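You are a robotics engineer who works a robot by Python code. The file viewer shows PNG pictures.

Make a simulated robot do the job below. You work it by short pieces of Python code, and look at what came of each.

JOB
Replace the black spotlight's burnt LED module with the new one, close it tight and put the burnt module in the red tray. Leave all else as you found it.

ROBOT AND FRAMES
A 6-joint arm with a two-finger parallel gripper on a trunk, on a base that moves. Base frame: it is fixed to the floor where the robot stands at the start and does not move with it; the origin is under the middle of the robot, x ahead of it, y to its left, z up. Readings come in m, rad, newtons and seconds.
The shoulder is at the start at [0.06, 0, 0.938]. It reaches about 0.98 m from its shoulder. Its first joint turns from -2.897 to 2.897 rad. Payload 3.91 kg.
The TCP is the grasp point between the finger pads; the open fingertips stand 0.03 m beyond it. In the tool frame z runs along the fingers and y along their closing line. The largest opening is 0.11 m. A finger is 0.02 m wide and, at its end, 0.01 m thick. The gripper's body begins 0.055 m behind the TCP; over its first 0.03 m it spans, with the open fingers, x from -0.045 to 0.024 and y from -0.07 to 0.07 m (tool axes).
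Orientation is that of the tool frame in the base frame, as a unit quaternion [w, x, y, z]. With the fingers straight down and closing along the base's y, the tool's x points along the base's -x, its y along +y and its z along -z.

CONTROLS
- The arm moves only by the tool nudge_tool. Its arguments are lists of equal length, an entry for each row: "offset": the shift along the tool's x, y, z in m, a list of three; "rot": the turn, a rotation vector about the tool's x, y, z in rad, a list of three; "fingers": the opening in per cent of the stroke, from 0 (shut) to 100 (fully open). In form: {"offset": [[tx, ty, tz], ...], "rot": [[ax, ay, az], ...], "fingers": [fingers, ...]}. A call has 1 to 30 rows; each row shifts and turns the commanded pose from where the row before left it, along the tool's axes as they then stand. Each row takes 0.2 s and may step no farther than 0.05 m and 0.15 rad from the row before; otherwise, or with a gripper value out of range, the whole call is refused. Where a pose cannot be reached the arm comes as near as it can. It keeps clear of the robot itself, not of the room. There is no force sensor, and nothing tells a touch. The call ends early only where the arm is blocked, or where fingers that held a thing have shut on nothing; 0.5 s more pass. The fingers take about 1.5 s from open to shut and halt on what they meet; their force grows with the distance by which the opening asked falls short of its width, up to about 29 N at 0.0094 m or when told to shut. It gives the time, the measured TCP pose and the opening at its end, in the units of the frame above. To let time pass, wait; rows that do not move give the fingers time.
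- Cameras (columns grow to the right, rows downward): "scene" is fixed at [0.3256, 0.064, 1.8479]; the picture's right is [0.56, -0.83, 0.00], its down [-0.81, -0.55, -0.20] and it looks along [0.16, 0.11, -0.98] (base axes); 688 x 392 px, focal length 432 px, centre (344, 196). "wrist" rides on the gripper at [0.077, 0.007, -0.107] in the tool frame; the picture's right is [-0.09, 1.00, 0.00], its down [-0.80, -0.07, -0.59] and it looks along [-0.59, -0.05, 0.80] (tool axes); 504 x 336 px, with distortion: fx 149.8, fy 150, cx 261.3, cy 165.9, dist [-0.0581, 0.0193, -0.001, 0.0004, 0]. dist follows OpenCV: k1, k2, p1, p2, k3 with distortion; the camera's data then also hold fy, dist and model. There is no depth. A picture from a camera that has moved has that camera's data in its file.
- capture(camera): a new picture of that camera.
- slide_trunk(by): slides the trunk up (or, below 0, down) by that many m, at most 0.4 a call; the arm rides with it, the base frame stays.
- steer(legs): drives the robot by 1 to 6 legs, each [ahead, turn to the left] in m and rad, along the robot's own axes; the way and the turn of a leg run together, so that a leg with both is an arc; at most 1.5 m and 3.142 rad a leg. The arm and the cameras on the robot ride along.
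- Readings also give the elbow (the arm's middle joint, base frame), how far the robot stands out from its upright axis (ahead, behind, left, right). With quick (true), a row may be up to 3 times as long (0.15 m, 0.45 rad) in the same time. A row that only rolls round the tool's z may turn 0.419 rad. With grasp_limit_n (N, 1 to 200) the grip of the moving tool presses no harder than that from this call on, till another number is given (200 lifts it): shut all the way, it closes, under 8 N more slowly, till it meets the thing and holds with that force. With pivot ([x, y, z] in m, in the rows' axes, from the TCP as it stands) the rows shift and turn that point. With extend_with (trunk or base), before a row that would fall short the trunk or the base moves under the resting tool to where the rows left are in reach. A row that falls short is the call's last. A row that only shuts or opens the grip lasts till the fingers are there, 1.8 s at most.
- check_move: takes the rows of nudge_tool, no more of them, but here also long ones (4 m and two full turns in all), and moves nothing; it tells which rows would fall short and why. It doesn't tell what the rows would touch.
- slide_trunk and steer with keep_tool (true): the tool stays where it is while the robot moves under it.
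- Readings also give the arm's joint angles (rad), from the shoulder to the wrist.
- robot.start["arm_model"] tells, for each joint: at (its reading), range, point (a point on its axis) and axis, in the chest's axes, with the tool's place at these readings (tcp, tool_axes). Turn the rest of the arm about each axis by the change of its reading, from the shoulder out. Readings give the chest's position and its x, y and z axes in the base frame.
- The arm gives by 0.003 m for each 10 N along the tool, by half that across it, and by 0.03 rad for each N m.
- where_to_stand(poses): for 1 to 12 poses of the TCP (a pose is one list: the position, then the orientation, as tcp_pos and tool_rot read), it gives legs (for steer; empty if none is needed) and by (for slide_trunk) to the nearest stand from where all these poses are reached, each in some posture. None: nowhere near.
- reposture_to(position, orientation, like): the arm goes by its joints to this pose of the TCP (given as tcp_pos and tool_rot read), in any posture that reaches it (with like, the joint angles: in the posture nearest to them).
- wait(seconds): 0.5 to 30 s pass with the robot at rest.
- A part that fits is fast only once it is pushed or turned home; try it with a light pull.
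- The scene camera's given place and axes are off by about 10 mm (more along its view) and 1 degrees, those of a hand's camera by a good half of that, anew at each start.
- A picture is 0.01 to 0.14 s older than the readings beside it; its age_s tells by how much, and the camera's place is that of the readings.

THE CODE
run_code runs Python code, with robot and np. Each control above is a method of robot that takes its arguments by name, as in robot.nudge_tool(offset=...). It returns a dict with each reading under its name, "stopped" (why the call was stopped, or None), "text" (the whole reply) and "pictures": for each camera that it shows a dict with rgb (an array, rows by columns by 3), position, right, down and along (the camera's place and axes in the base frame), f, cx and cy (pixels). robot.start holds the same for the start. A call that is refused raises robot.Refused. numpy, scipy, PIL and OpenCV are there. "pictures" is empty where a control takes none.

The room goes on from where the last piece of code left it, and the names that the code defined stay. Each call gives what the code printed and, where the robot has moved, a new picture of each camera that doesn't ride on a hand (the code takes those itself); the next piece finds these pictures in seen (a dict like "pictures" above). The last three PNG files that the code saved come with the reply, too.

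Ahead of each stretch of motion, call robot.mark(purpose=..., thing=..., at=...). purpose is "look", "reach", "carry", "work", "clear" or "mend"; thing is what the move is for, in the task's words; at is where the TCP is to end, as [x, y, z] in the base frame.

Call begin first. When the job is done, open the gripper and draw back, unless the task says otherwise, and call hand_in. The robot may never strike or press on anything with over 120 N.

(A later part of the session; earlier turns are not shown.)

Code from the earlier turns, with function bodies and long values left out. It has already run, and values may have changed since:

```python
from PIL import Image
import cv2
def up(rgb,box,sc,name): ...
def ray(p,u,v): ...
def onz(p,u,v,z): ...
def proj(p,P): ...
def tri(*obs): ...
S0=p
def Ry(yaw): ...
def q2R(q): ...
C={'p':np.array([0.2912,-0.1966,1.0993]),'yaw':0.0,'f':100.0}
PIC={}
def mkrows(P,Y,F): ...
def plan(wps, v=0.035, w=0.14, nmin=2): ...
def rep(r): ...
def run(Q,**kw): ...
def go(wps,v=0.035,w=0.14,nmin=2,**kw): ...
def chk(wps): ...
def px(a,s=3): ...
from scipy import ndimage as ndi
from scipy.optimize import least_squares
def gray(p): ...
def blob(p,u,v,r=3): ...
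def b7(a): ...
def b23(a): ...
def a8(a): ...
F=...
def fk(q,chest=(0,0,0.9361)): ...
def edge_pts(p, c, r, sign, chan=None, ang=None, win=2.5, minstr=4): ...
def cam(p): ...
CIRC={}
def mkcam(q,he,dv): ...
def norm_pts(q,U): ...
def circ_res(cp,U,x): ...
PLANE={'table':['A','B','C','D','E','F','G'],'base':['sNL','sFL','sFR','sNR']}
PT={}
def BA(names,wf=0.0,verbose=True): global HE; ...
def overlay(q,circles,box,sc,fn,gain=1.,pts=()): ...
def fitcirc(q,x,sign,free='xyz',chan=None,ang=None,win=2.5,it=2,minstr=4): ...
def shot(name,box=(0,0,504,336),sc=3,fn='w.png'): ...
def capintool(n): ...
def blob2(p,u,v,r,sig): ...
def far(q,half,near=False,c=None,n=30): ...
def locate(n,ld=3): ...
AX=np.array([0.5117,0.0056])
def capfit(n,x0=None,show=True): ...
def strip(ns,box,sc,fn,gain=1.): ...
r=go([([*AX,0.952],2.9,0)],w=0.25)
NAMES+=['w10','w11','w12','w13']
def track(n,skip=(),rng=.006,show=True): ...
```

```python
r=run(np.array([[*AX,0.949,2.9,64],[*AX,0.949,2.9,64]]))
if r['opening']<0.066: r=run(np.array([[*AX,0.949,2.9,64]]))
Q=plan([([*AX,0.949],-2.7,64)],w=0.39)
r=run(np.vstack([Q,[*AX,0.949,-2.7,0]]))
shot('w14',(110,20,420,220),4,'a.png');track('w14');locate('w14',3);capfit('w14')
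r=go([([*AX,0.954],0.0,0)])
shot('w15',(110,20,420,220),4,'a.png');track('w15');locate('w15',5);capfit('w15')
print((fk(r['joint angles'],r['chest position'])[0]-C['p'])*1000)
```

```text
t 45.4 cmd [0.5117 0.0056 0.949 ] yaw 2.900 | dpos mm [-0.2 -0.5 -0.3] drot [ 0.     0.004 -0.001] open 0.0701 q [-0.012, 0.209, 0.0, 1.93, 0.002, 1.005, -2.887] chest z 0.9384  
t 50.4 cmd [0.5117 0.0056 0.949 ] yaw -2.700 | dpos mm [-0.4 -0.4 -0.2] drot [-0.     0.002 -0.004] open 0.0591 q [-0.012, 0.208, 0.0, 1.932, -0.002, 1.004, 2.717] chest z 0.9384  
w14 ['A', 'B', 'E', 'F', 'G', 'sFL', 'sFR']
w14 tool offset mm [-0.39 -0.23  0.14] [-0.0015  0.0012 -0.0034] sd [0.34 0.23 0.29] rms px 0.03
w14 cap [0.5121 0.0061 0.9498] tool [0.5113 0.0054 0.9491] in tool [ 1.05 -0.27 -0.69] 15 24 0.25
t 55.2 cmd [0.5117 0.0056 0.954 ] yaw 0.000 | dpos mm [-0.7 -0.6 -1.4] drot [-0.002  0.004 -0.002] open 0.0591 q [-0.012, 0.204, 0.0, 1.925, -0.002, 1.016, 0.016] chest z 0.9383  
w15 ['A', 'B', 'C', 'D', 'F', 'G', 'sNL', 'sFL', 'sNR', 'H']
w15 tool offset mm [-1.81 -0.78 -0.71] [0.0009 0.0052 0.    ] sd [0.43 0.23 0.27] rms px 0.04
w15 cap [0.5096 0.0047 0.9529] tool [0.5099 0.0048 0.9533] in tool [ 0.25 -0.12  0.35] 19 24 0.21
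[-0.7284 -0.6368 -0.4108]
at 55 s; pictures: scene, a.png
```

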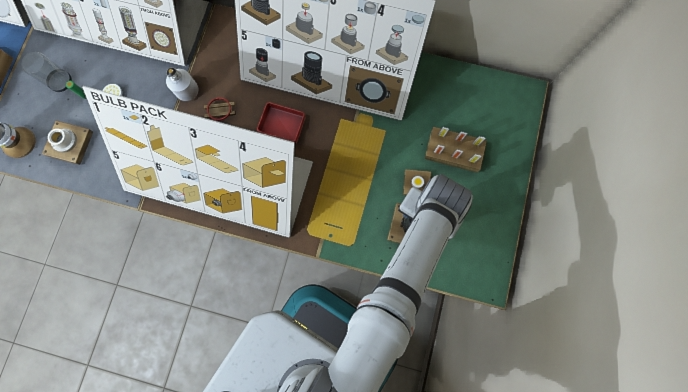

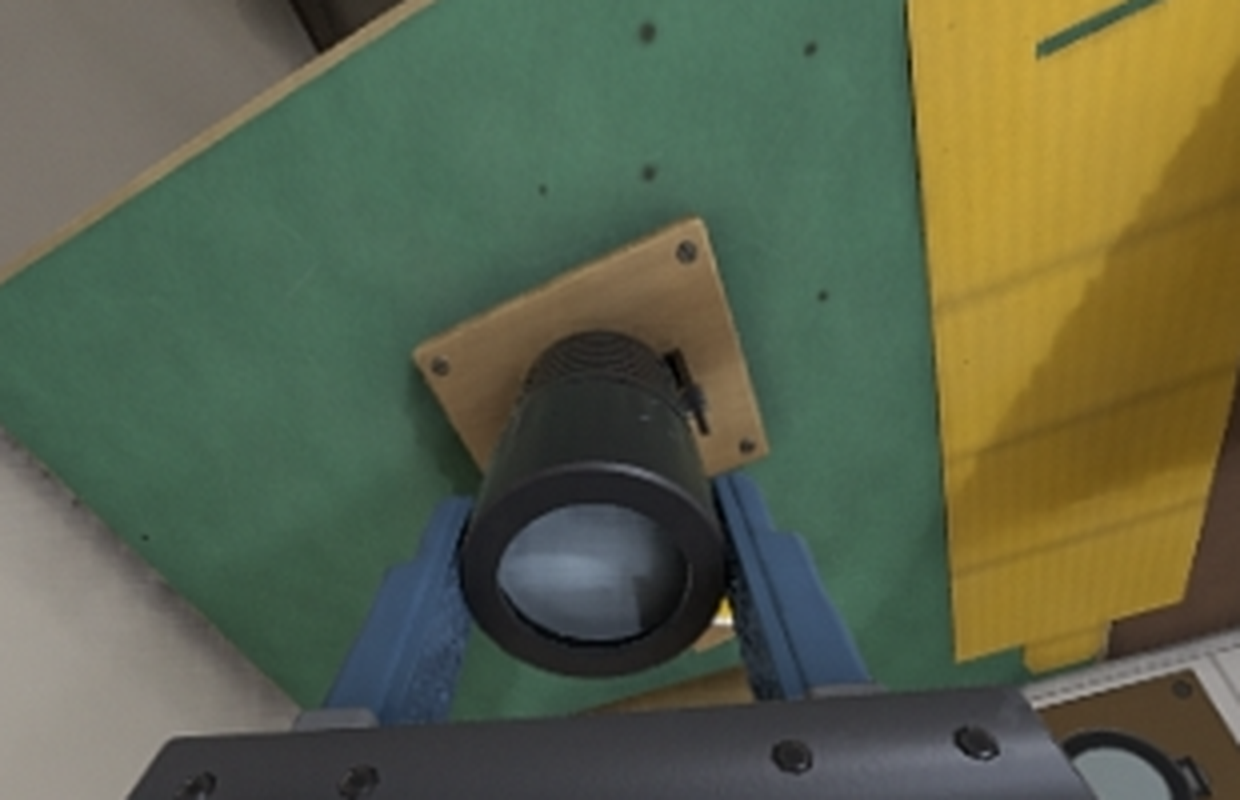

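```python
robot.mark(purpose='carry',thing="black spotlight's cap (set aside)",at=[0.50,-0.135,0.872])
r=go([([AX[0]+.001,AX[1]+.0005,0.960],0.0,0),([AX[0]+.001,AX[1]+.0005,1.015],0.0,0)],v=0.008)
shot('w16',(110,20,420,220),4,'a.png');track('w16');locate('w16',2);x=capfit('w16')
overlay(PIC['w16'],[[x[0],x[1],x[2]-.0012,.0296],[x[0],x[1],x[2]-.05,.0296],[x[0],x[1],x[2]-.056,.0296]],(210,70,310,195),9,'b.png',gain=1.7)
```

```text
t 57.4 cmd [0.5127 0.0061 1.015 ] yaw 0.000 | dpos mm [-0.1  0.5 -1.2] drot [-0.002  0.004 -0.004] open 0.059 q [-0.014, 0.152, 0.0, 1.817, -0.002, 1.176, 0.017] chest z 0.9384  
w16 ['A', 'B', 'C', 'D', 'F', 'G', 'sNL', 'sFL', 'sNR', 'H']
w16 tool offset mm [-1.55 -0.45 -0.43] [ 0.0015  0.0045 -0.0017] sd [0.69 0.4  0.38] rms px 0.08
w16 cap [0.5087 0.0073 1.0201] tool [0.5112 0.0056 1.0146] in tool [ 2.41  1.64 -5.52] 4 7 1.12
at 57 s; pictures: scene, a.png, b.png
```

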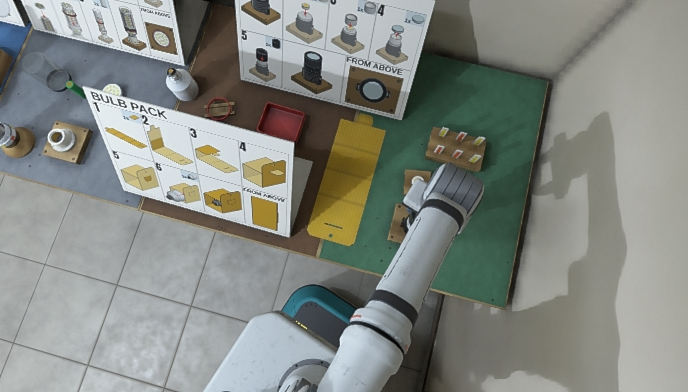

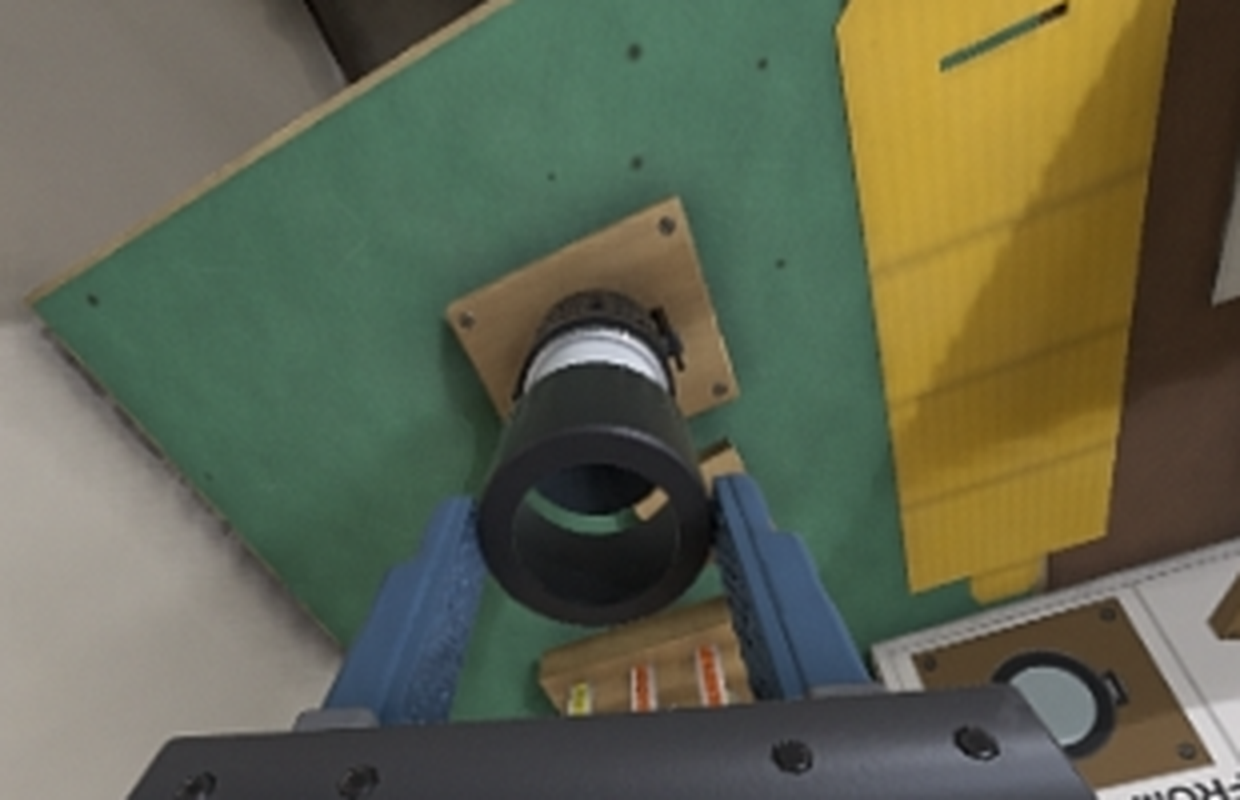

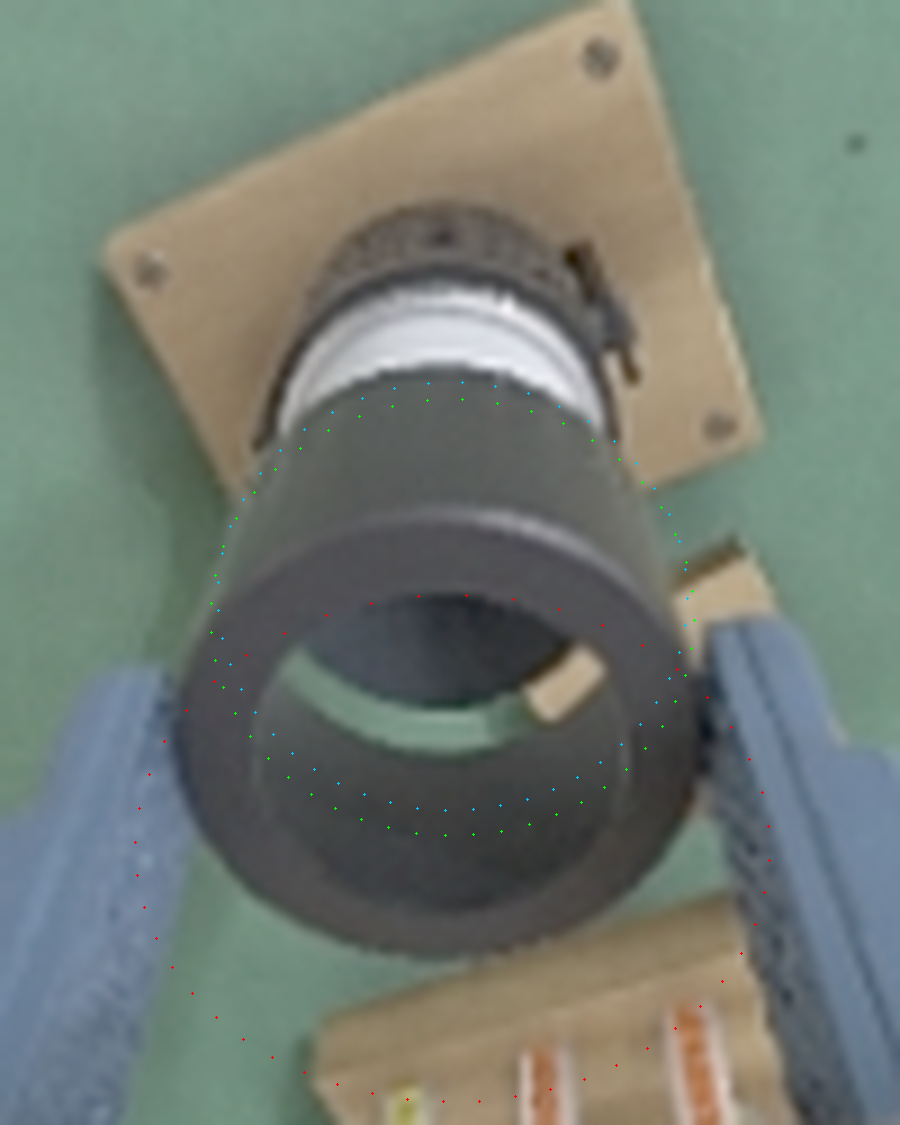

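```python
q=PIC['w16']
def b9(a): return (210+a[0]/9-.5,70+a[1]/9-.5)
U=np.array([b9(a) for a in [(176,730),(704,730),(450,957),(300,918),(600,908),(215,845),(670,835)]])
s=least_squares(lambda a:circ_res(cam(q),U,np.r_[a,.0296]),[.511,.005,.995]);print(s.x,s.fun)
x=s.x
x2,k,sd,_=fitcirc(q,np.r_[x,.0296],0,ang=far(q,1.1,c=x));print(x2,k,sd)
Ub=np.array([b9(a) for a in [(440,366),(360,379),(520,377),(300,415),(580,408)]])
s=least_squares(lambda a:circ_res(cam(q),Ub,np.r_[x2[:2],a,.0296]),[.94]);print('bottom',s.x,s.fun)
Ub=np.array([b9(a) for a in [(440,756),(350,737),(520,742),(295,692)]])
for rr in(.026,.027,.028):
    s=least_squares(lambda a:circ_res(cam(q),Ub,np.r_[x2[:2],a,rr]),[.94]);print('inner bottom',rr,s.x,s.fun)
overlay(q,[x2,np.r_[x2[:2],x2[2]-.05,.0296],np.r_[AX,.94,.024],np.r_[AX,.892,.0296]],(210,70,310,195),9,'b.png',gain=1.7)
up(seen['scene']['rgb'],(370,150,470,270),8,'a.png')
shot('w16b',(210,70,310,195),9,'c.png')
```

```text
[0.513  0.0055 0.9898] [ 0.072   0.187   0.4181 -0.2297 -0.0892 -0.0682 -0.2899]
[0.5119 0.0056 0.9921 0.0296] 30 0.18
bottom [0.9465] [-0.1884 -0.0207  0.1101 -0.1433  0.2817]
inner bottom 0.026 [0.9509] [-0.1332  0.2472 -0.0066 -0.1199]
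inner bottom 0.027 [0.9492] [-0.0375  0.2544  0.0184 -0.2954]
inner bottom 0.028 [0.9474] [ 0.0529  0.2629  0.0434 -0.4579]
at 57 s; pictures: b.png, a.png, c.png
```

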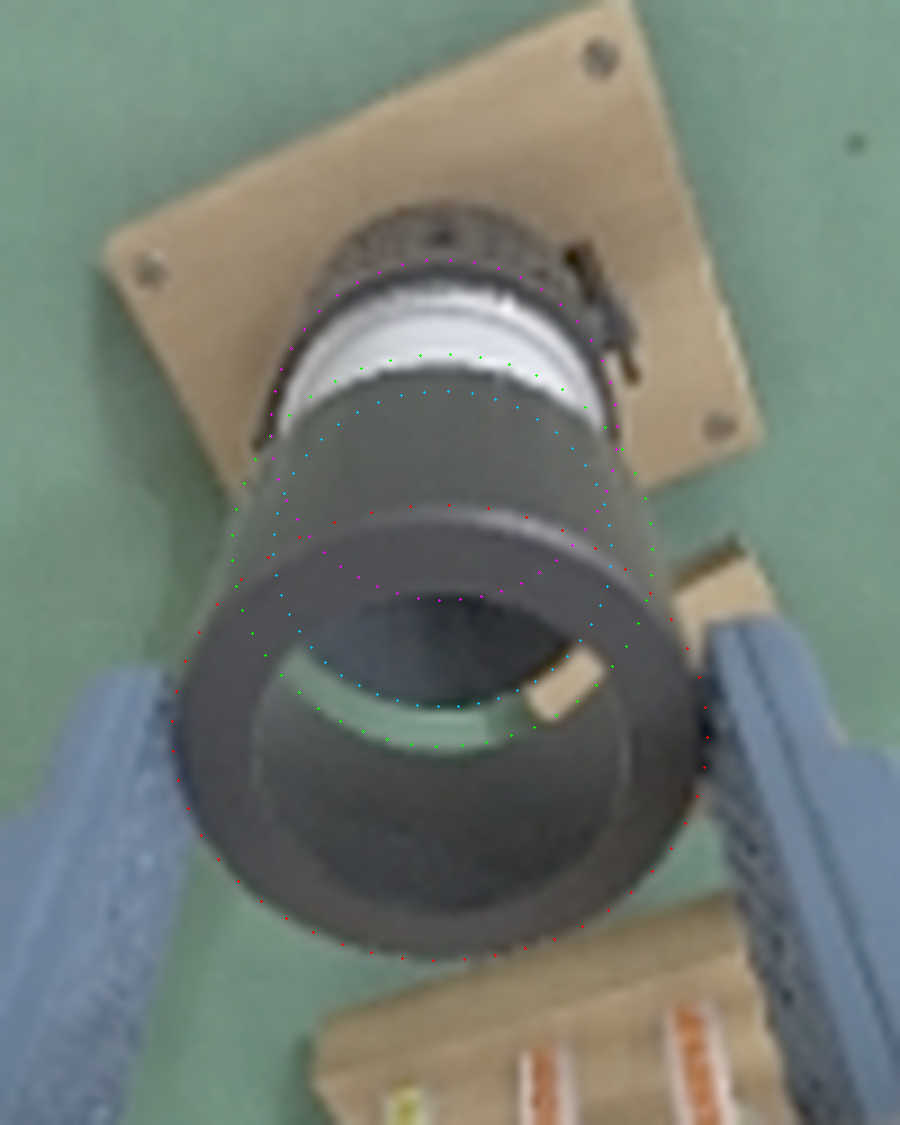

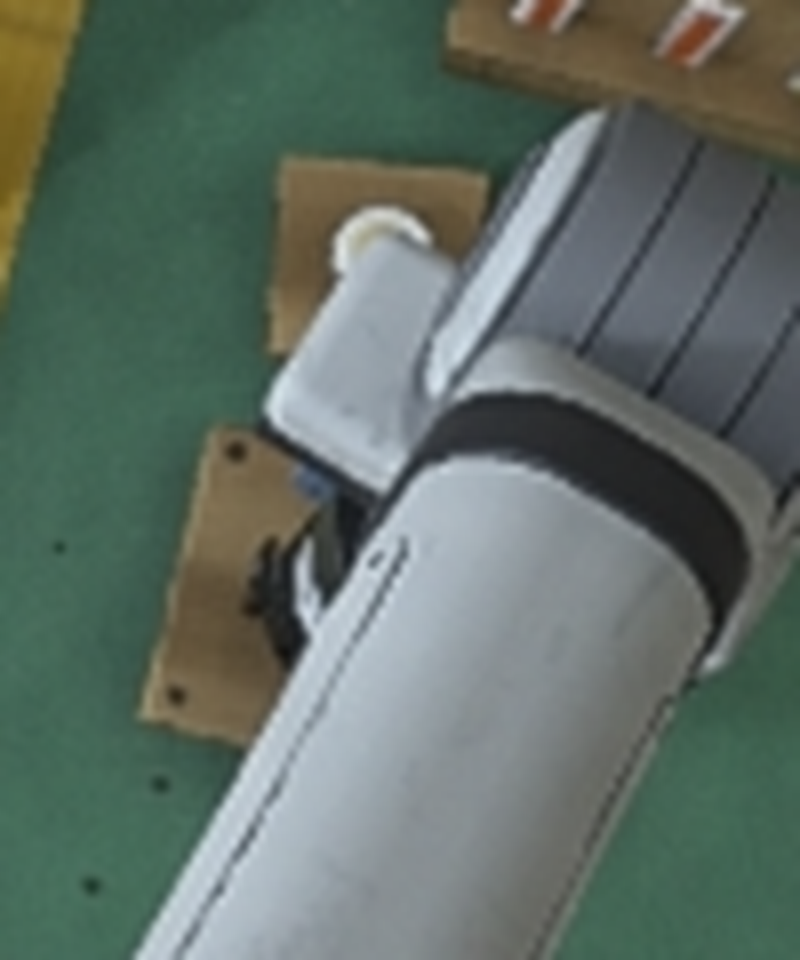

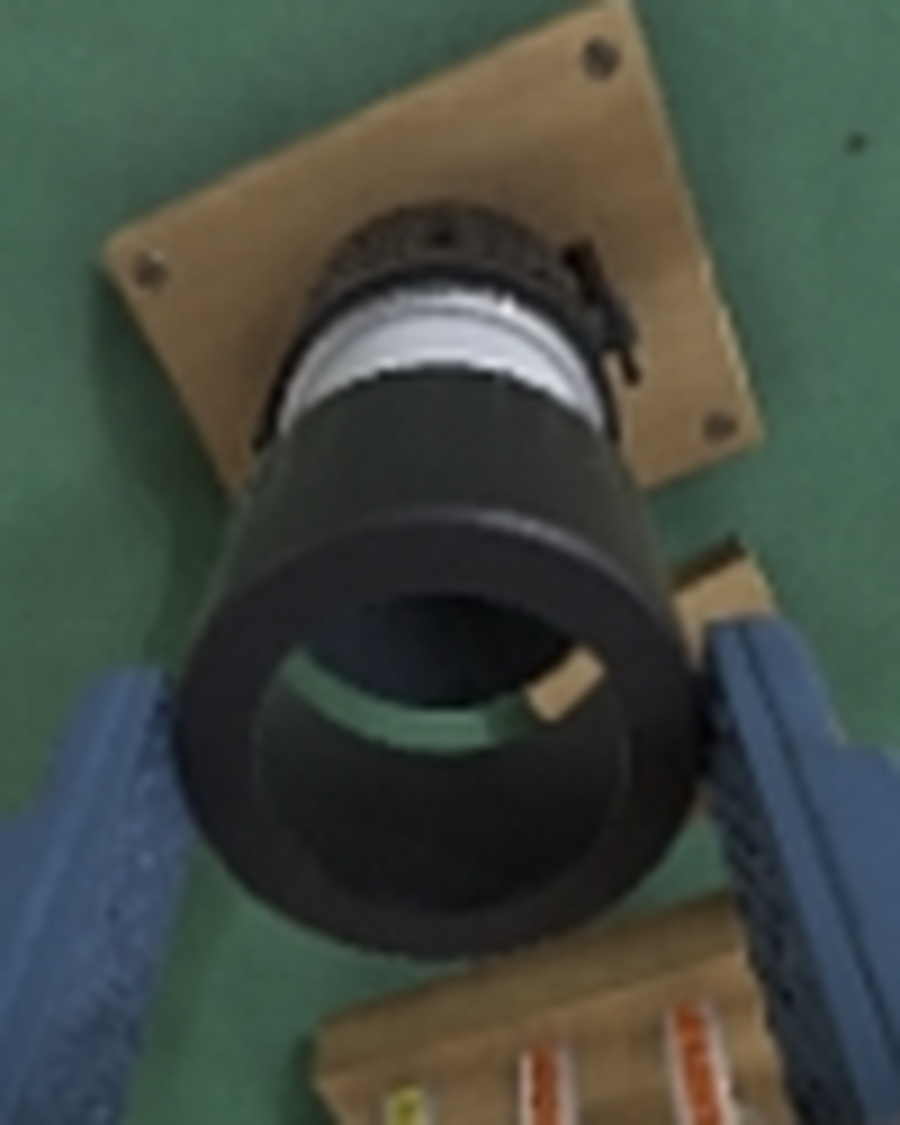

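```python
sf=cam(S0)
for z in (1.10,1.13,1.15): print(z,onz(sf,370+265/8-.5,150+410/8-.5,z)-C['p'],onz(sf,370+385/8-.5,150+233/8-.5,z)-C['p'])
for a in [(505.6,308),(550,81),(318,256)]: print(onz(sf,a[0]-.5,a[1]-.5,.8207))
CAPXY=np.array([0.495,-0.125])
robot.mark(purpose='carry',thing="black spotlight's cap (set aside)",at=[*CAPXY,0.888])
r=go([([0.5125,0.005,1.030],0.0,0),([0.505,-0.06,1.032],-0.4,0),([0.496,-0.12,0.99],-0.85,0),([*CAPXY,0.905],-1.0,0)],v=0.022,w=0.12)
q=shot('w17',(0,0,504,336),3,'a.png');track('w17');locate('w17',2)
x2,k,sd,_=fitcirc(q,np.r_[C['p']+q['dv'][:3]-[0,0,.023],.0296],0,ang=far(q,1.1,c=C['p']));print(x2,k,sd)
overlay(q,[x2,np.r_[x2[:2],x2[2]-.046,.0296]],(210,70,310,195),9,'b.png',gain=1.7)
```

```text
1.1 [-0.0235  0.0543  0.085 ] [0.0242 0.0529 0.085 ]
1.13 [-0.0302  0.0543  0.115 ] [0.0156 0.0529 0.115 ]
1.15 [-0.0346  0.0542  0.135 ] [0.0098 0.0529 0.135 ]
[ 0.4671 -0.2616  0.8207]
[ 1.0124 -0.0872  0.8207]
[0.3331 0.16   0.8207]
t 60.7 cmd [ 0.495 -0.125  0.905] yaw -1.000 | dpos mm [-1.   0.1 -3.1] drot [-0.004  0.002 -0.003] open 0.059 q [0.279, 0.267, 0.0, 1.988, -0.002, 0.888, 0.723] chest z 0.9384  
w17 ['G', 'sFR', 'sNR']
w17 tool offset mm [-1.18  0.57 -0.81] [-0.0014  0.0014 -0.0006] sd [0.37 0.24 0.49] rms px 0.05
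[ 0.4942 -0.1252  0.8818  0.0296] 30 0.37
at 61 s; pictures: scene, a.png, b.png
```

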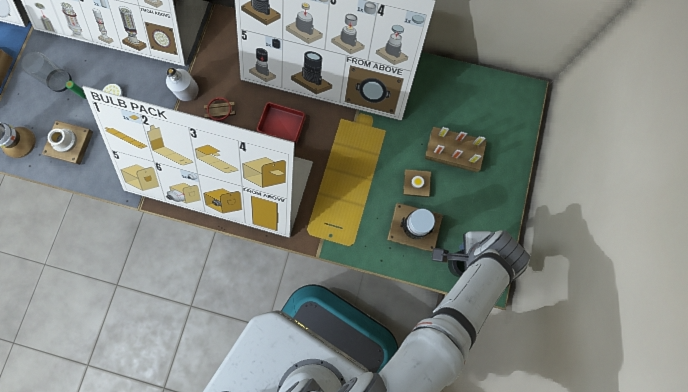

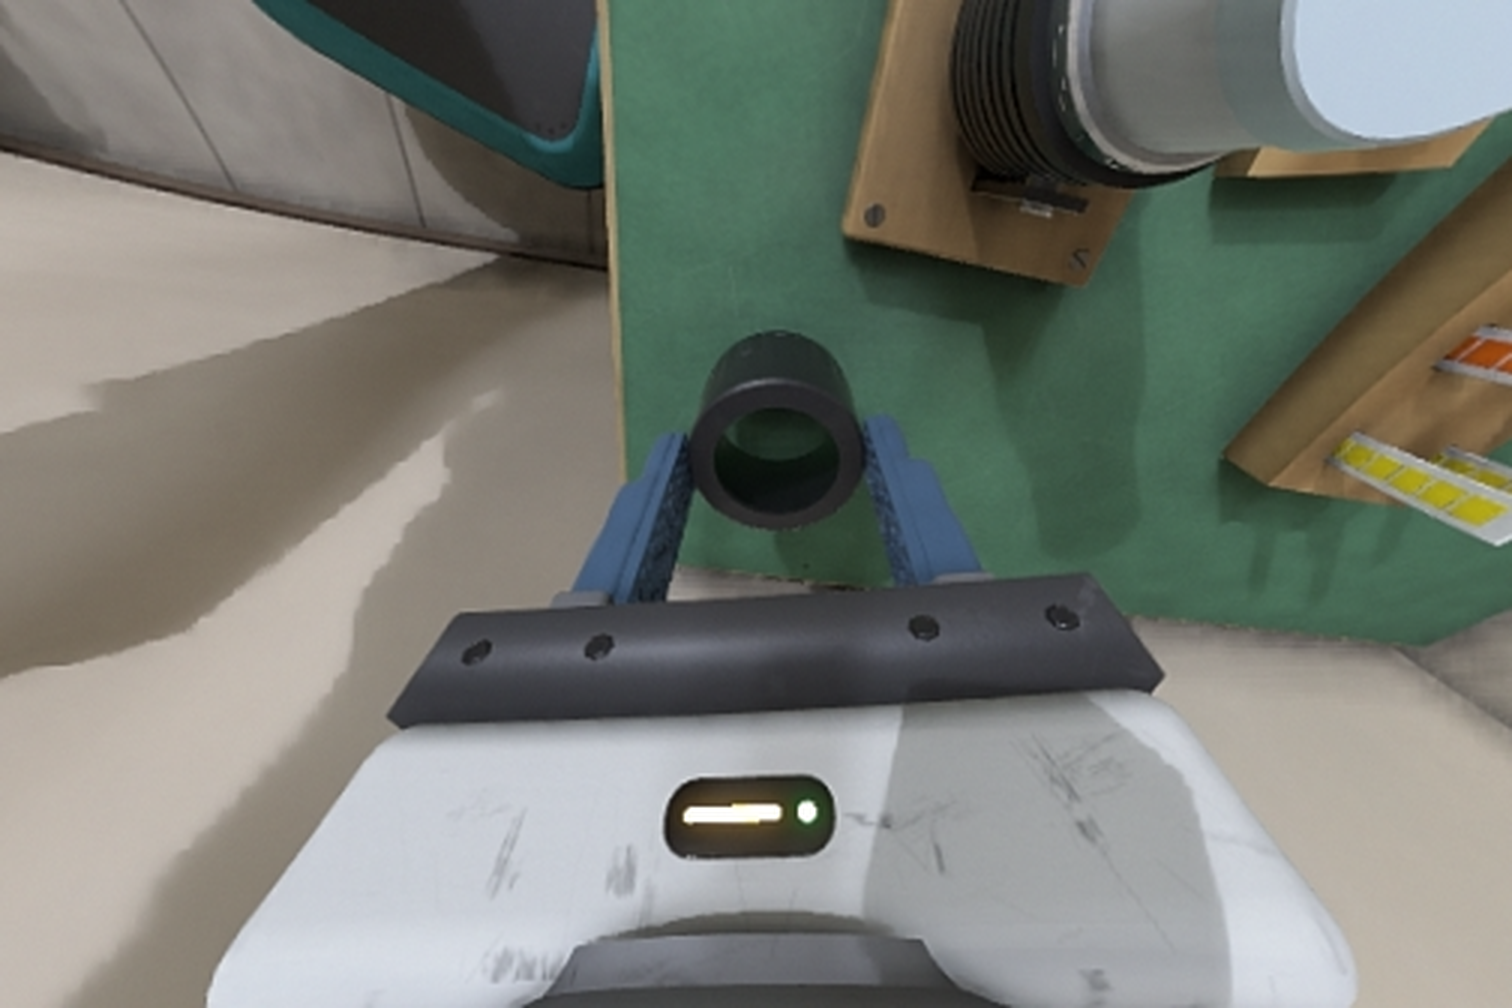

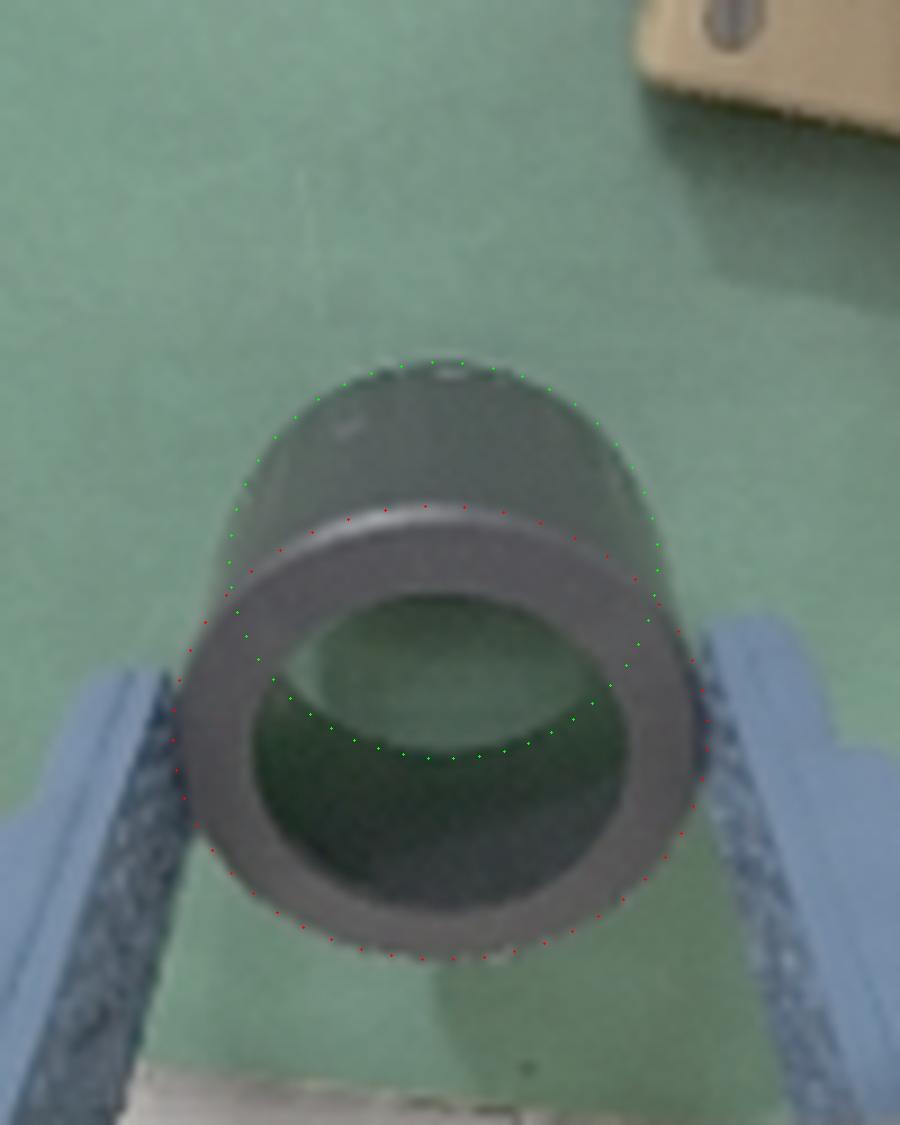

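```python
r=go([([*CAPXY,0.889],-1.0,0)],v=0.006)
q=shot('w18');track('w18');locate('w18',3)
print(fitcirc(q,np.r_[C['p']+q['dv'][:3]-[0,0,.023],.0296],0,ang=far(q,1.1,c=C['p']))[:3])
robot.mark(purpose='clear',thing="black spotlight's cap",at=[*CAPXY,0.889])
r=run(np.array([[*CAPXY,0.889,-1.0,68]]))
q=shot('w19');track('w19');locate('w19',3)
CAPT=fitcirc(q,np.r_[C['p']+q['dv'][:3]-[0,0,.023],.0296],0,ang=far(q,1.1,c=C['p']))[0];print(CAPT)
overlay(PIC['w17'],[np.r_[AX,.941,.024],np.r_[AX,.93,.024],np.r_[AX,.905,.024],np.r_[AX,.895,.0296]],(300,0,504,100),7,'a.png',gain=1.3)
up(seen['scene']['rgb'],(380,160,470,270),8,'b.png')
```

```text
t 61.9 cmd [ 0.495 -0.125  0.889] yaw -1.000 | dpos mm [-1.1  0.7  0.3] drot [ 0.001  0.002 -0.003] open 0.059 q [0.281, 0.288, 0.0, 2.005, 0.0, 0.85, 0.723] chest z 0.9385  
w18 ['G', 'sFR', 'sNR']
w18 tool offset mm [-1.18  0.41  1.08] [ 0.0003 -0.0005 -0.0005] sd [0.29 0.19 0.48] rms px 0.01
(array([ 0.4943, -0.1259,  0.8669,  0.0296]), 30, 0.28)
t 62.7 cmd [ 0.495 -0.125  0.889] yaw -1.000 | dpos mm [-0.3 -0.3 -1.7] drot [ 0.002 -0.001 -0.006] open 0.0754 q [0.281, 0.29, 0.0, 2.009, 0.0, 0.843, 0.726] chest z 0.9383  
w19 ['G', 'sFR', 'sNR']
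w19 tool offset mm [-0.92  0.17 -0.97] [ 0.0008  0.0018 -0.0056] sd [0.29 0.19 0.48] rms px 0.01
[ 0.4944 -0.1257  0.8678  0.0296]
at 63 s; pictures: scene, w.png, a.png, b.png
```

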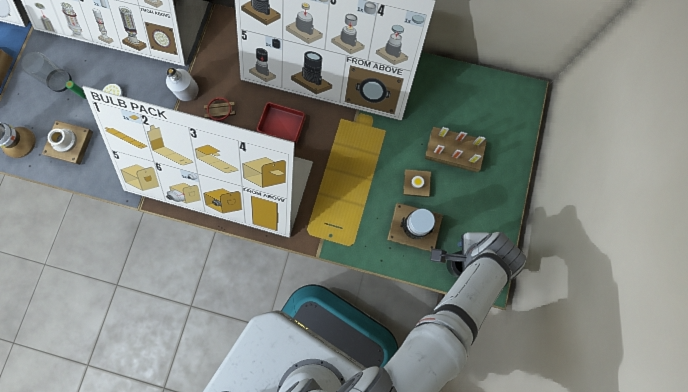

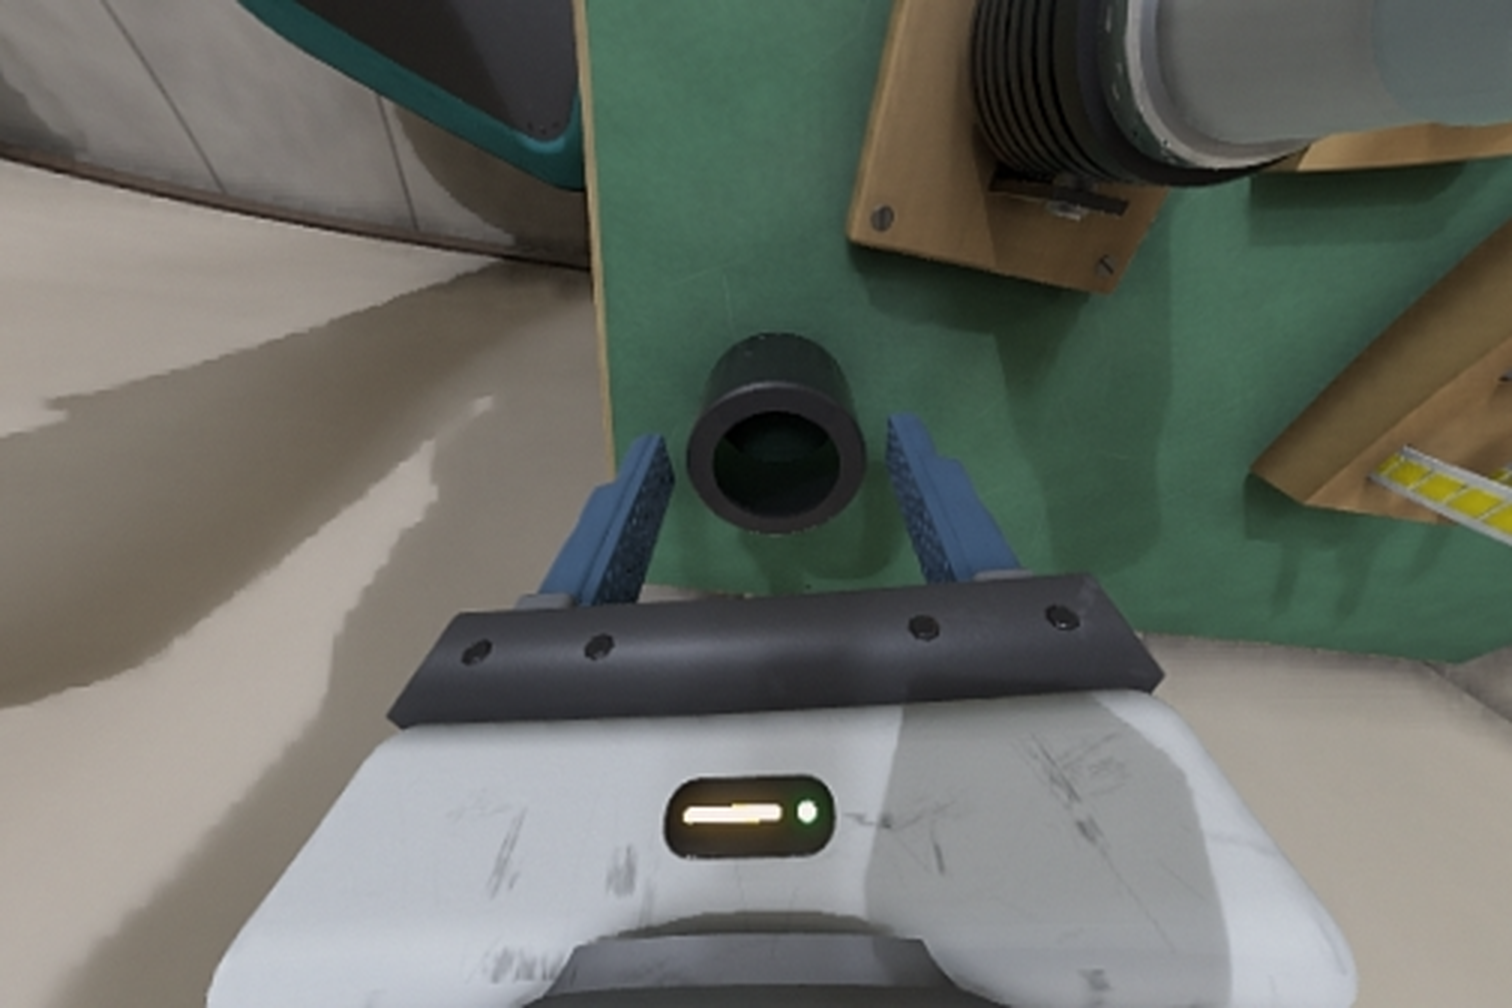

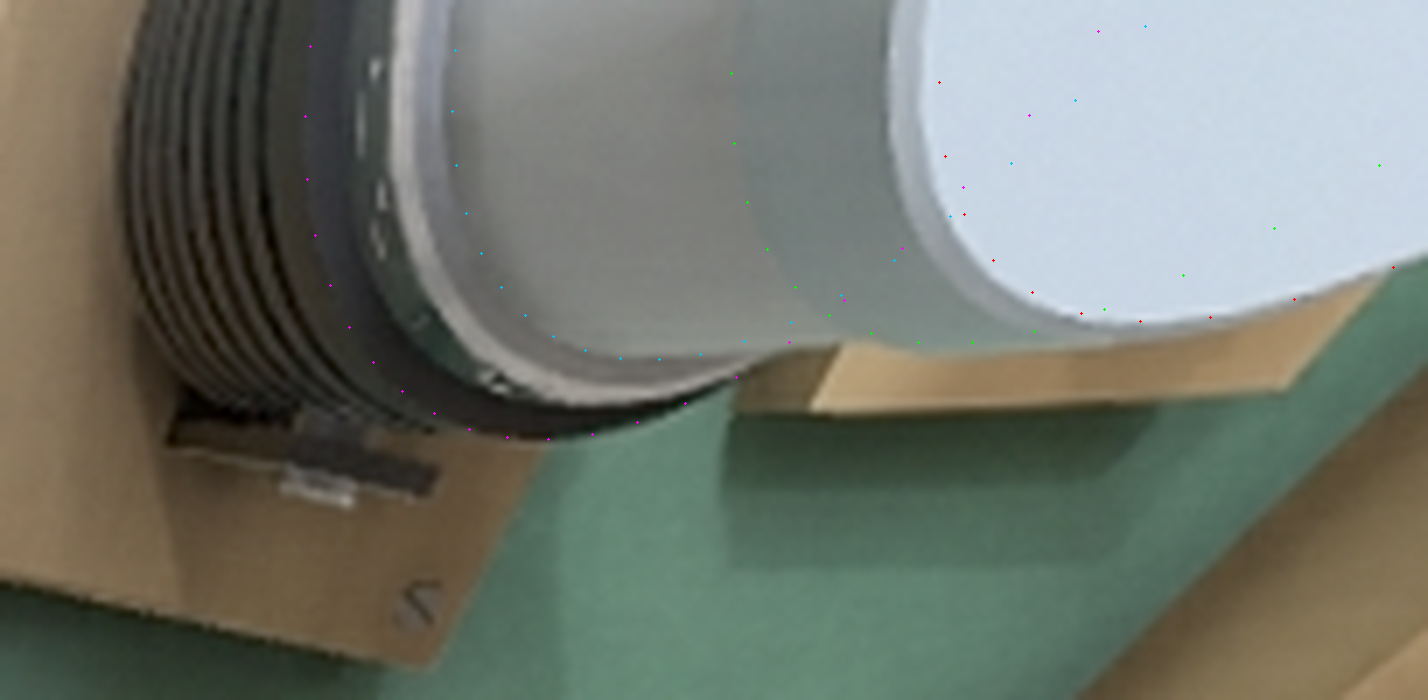

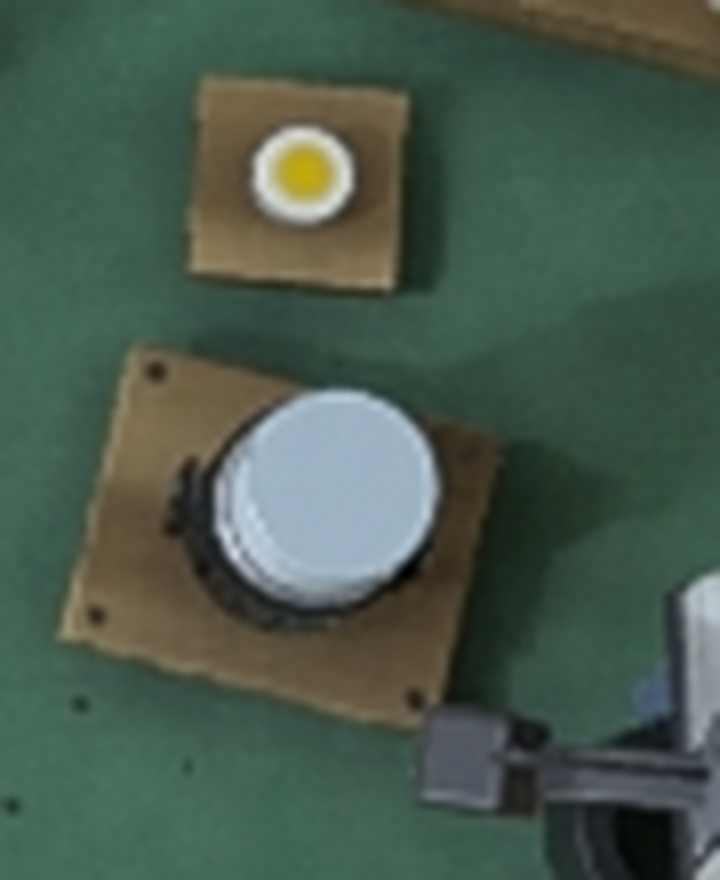

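```python
for n,fn in (('w17','a.png'),('w19','b.png')):
    im=PIC[n]['rgb'][0:75,345:504].astype(float); im=np.clip((im-40)*1.7,0,255).astype(np.uint8)
    Image.fromarray(im).resize((159*9,75*9),Image.BICUBIC).save(fn)
# silhouette radius against height
for n in('w17','w18','w19'):
    q=PIC[n];g=q['rgb'].astype(float);out=[]
    for u in range(400 if n=='w17' else 425,500,4):
        v0,v1=(42,54) if n=='w17' else (36,50)
        d=np.linalg.norm(np.diff(g[v0:v1,u],axis=0),axis=1);i=d.argmax(); lo=max(i-1,0);wv=d[lo:i+2];v=v0+.5+(np.arange(lo,lo+len(wv))*wv).sum()/wv.sum()
        o,dd=ray(cam(q),u,v); t=((AX-o[:2])@dd[:2])/(dd[:2]@dd[:2]);P=o+t*dd
        out.append('%.4f:%.1f'%(P[2],1000*np.linalg.norm(P[:2]-AX)))
    print(n,' '.join(out))
```

```text
w17 0.9110:24.8 0.9134:24.5 0.9157:24.4 0.9174:23.8 0.9196:23.7 0.9220:23.9 0.9237:23.7 0.9261:24.1 0.9283:24.5 0.9301:24.6 0.9318:24.7 0.9331:24.5 0.9325:22.7 0.9345:23.2 0.9362:23.6 0.9377:23.9 0.9390:24.0 0.9402:24.0 0.9412:24.0 0.9423:24.0 0.9430:23.9 0.9440:23.9 0.9469:25.7 0.9466:24.6 0.9470:24.3
w18 0.9100:23.7 0.9118:23.6 0.9137:23.8 0.9156:24.0 0.9168:23.7 0.9184:23.7 0.9197:23.6 0.9211:23.7 0.9225:23.8 0.9236:23.7 0.9249:23.8 0.9264:24.2 0.9277:24.4 0.9288:24.5 0.9300:24.7 0.9310:24.7 0.9319:24.8 0.9327:24.8 0.9334:24.7
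w19 0.9079:23.9 0.9097:23.8 0.9115:23.8 0.9141:24.6 0.9150:24.1 0.9162:23.9 0.9176:23.8 0.9191:23.9 0.9204:24.0 0.9215:23.9 0.9226:23.8 0.9238:23.9 0.9248:23.9 0.9259:24.0 0.9272:24.3 0.9284:24.6 0.9294:24.7 0.9304:24.8 0.9313:24.9
at 63 s; pictures: a.png, b.png
```

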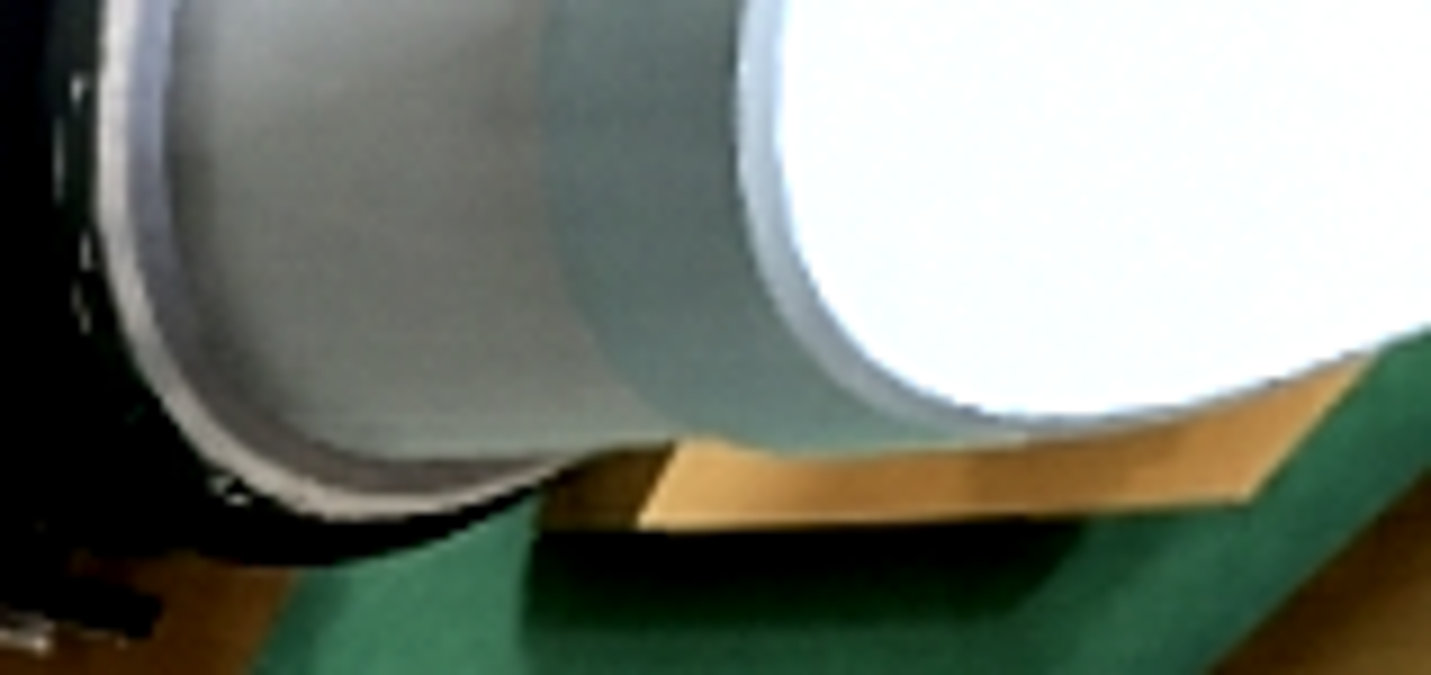

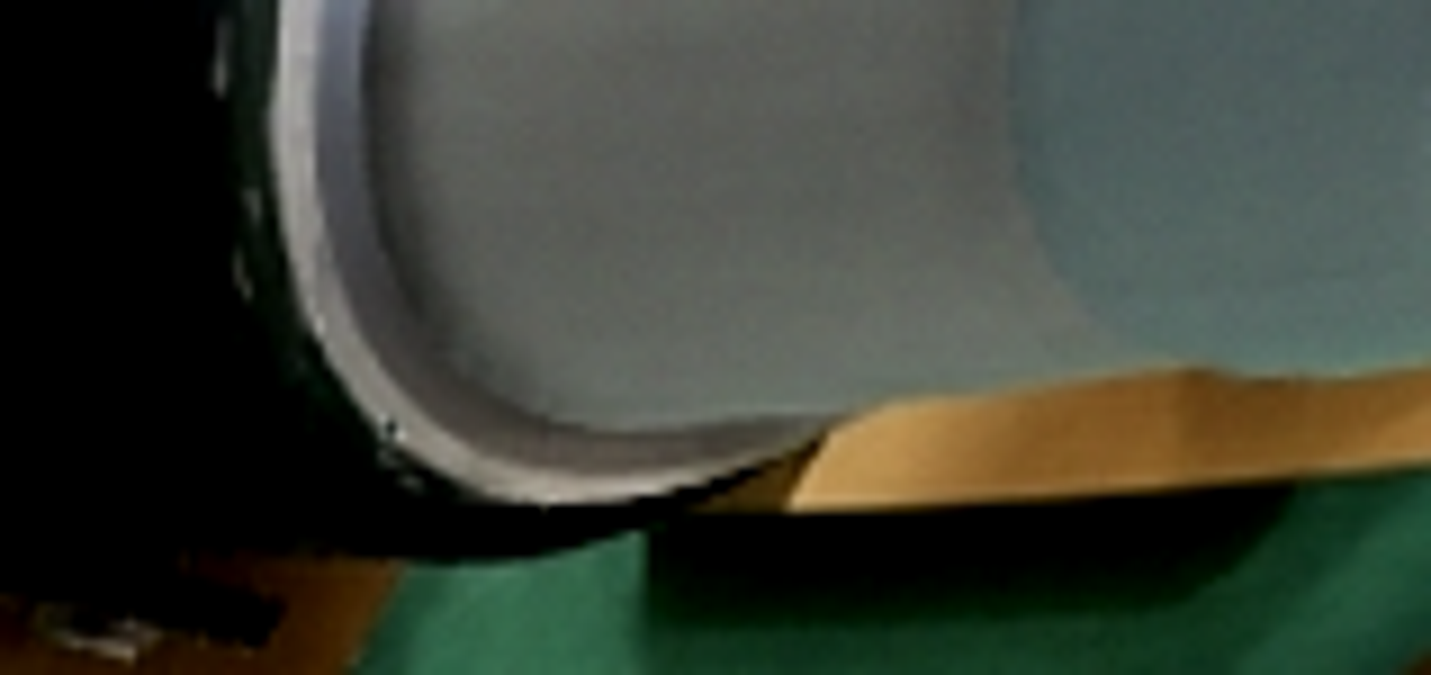

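```python
robot.mark(purpose='reach',thing="spotlight's lens",at=[*AX,0.9625])
r=go([([*CAPXY,0.92],-0.9,68),([0.50,-0.09,0.985],-0.4,66),([AX[0]+.001,AX[1],0.995],0.3,62)],v=0.03,w=0.13)
q=shot('w20',(110,20,420,220),4,'a.png');track('w20');locate('w20',2)
x,k,sd,_=fitcirc(q,np.r_[AX,.940,.025],-1,ang=far(q,1.4),free='xyr');print(x,k,sd)
overlay(q,[x,np.r_[x[:2],.931,x[3]],np.r_[AX,.904,.024]],(210,70,310,170),9,'b.png')
```

```text
t 65.5 cmd [0.5127 0.0056 0.995 ] yaw 0.300 | dpos mm [ 0.8  0.4 -1. ] drot [-0.001  0.006 -0.007] open 0.0693 q [-0.014, 0.168, 0.0, 1.854, -0.002, 1.124, -0.278] chest z 0.9383  
w20 ['A', 'B', 'C', 'D', 'F', 'G', 'sNL', 'sNR', 'H']
w20 tool offset mm [-1.11 -0.82 -0.93] [-0.0012  0.0061 -0.0082] sd [0.57 0.38 0.36] rms px 0.03
[0.5119 0.0057 0.94   0.0248] 30 0.12
at 66 s; pictures: scene, a.png, b.png
```

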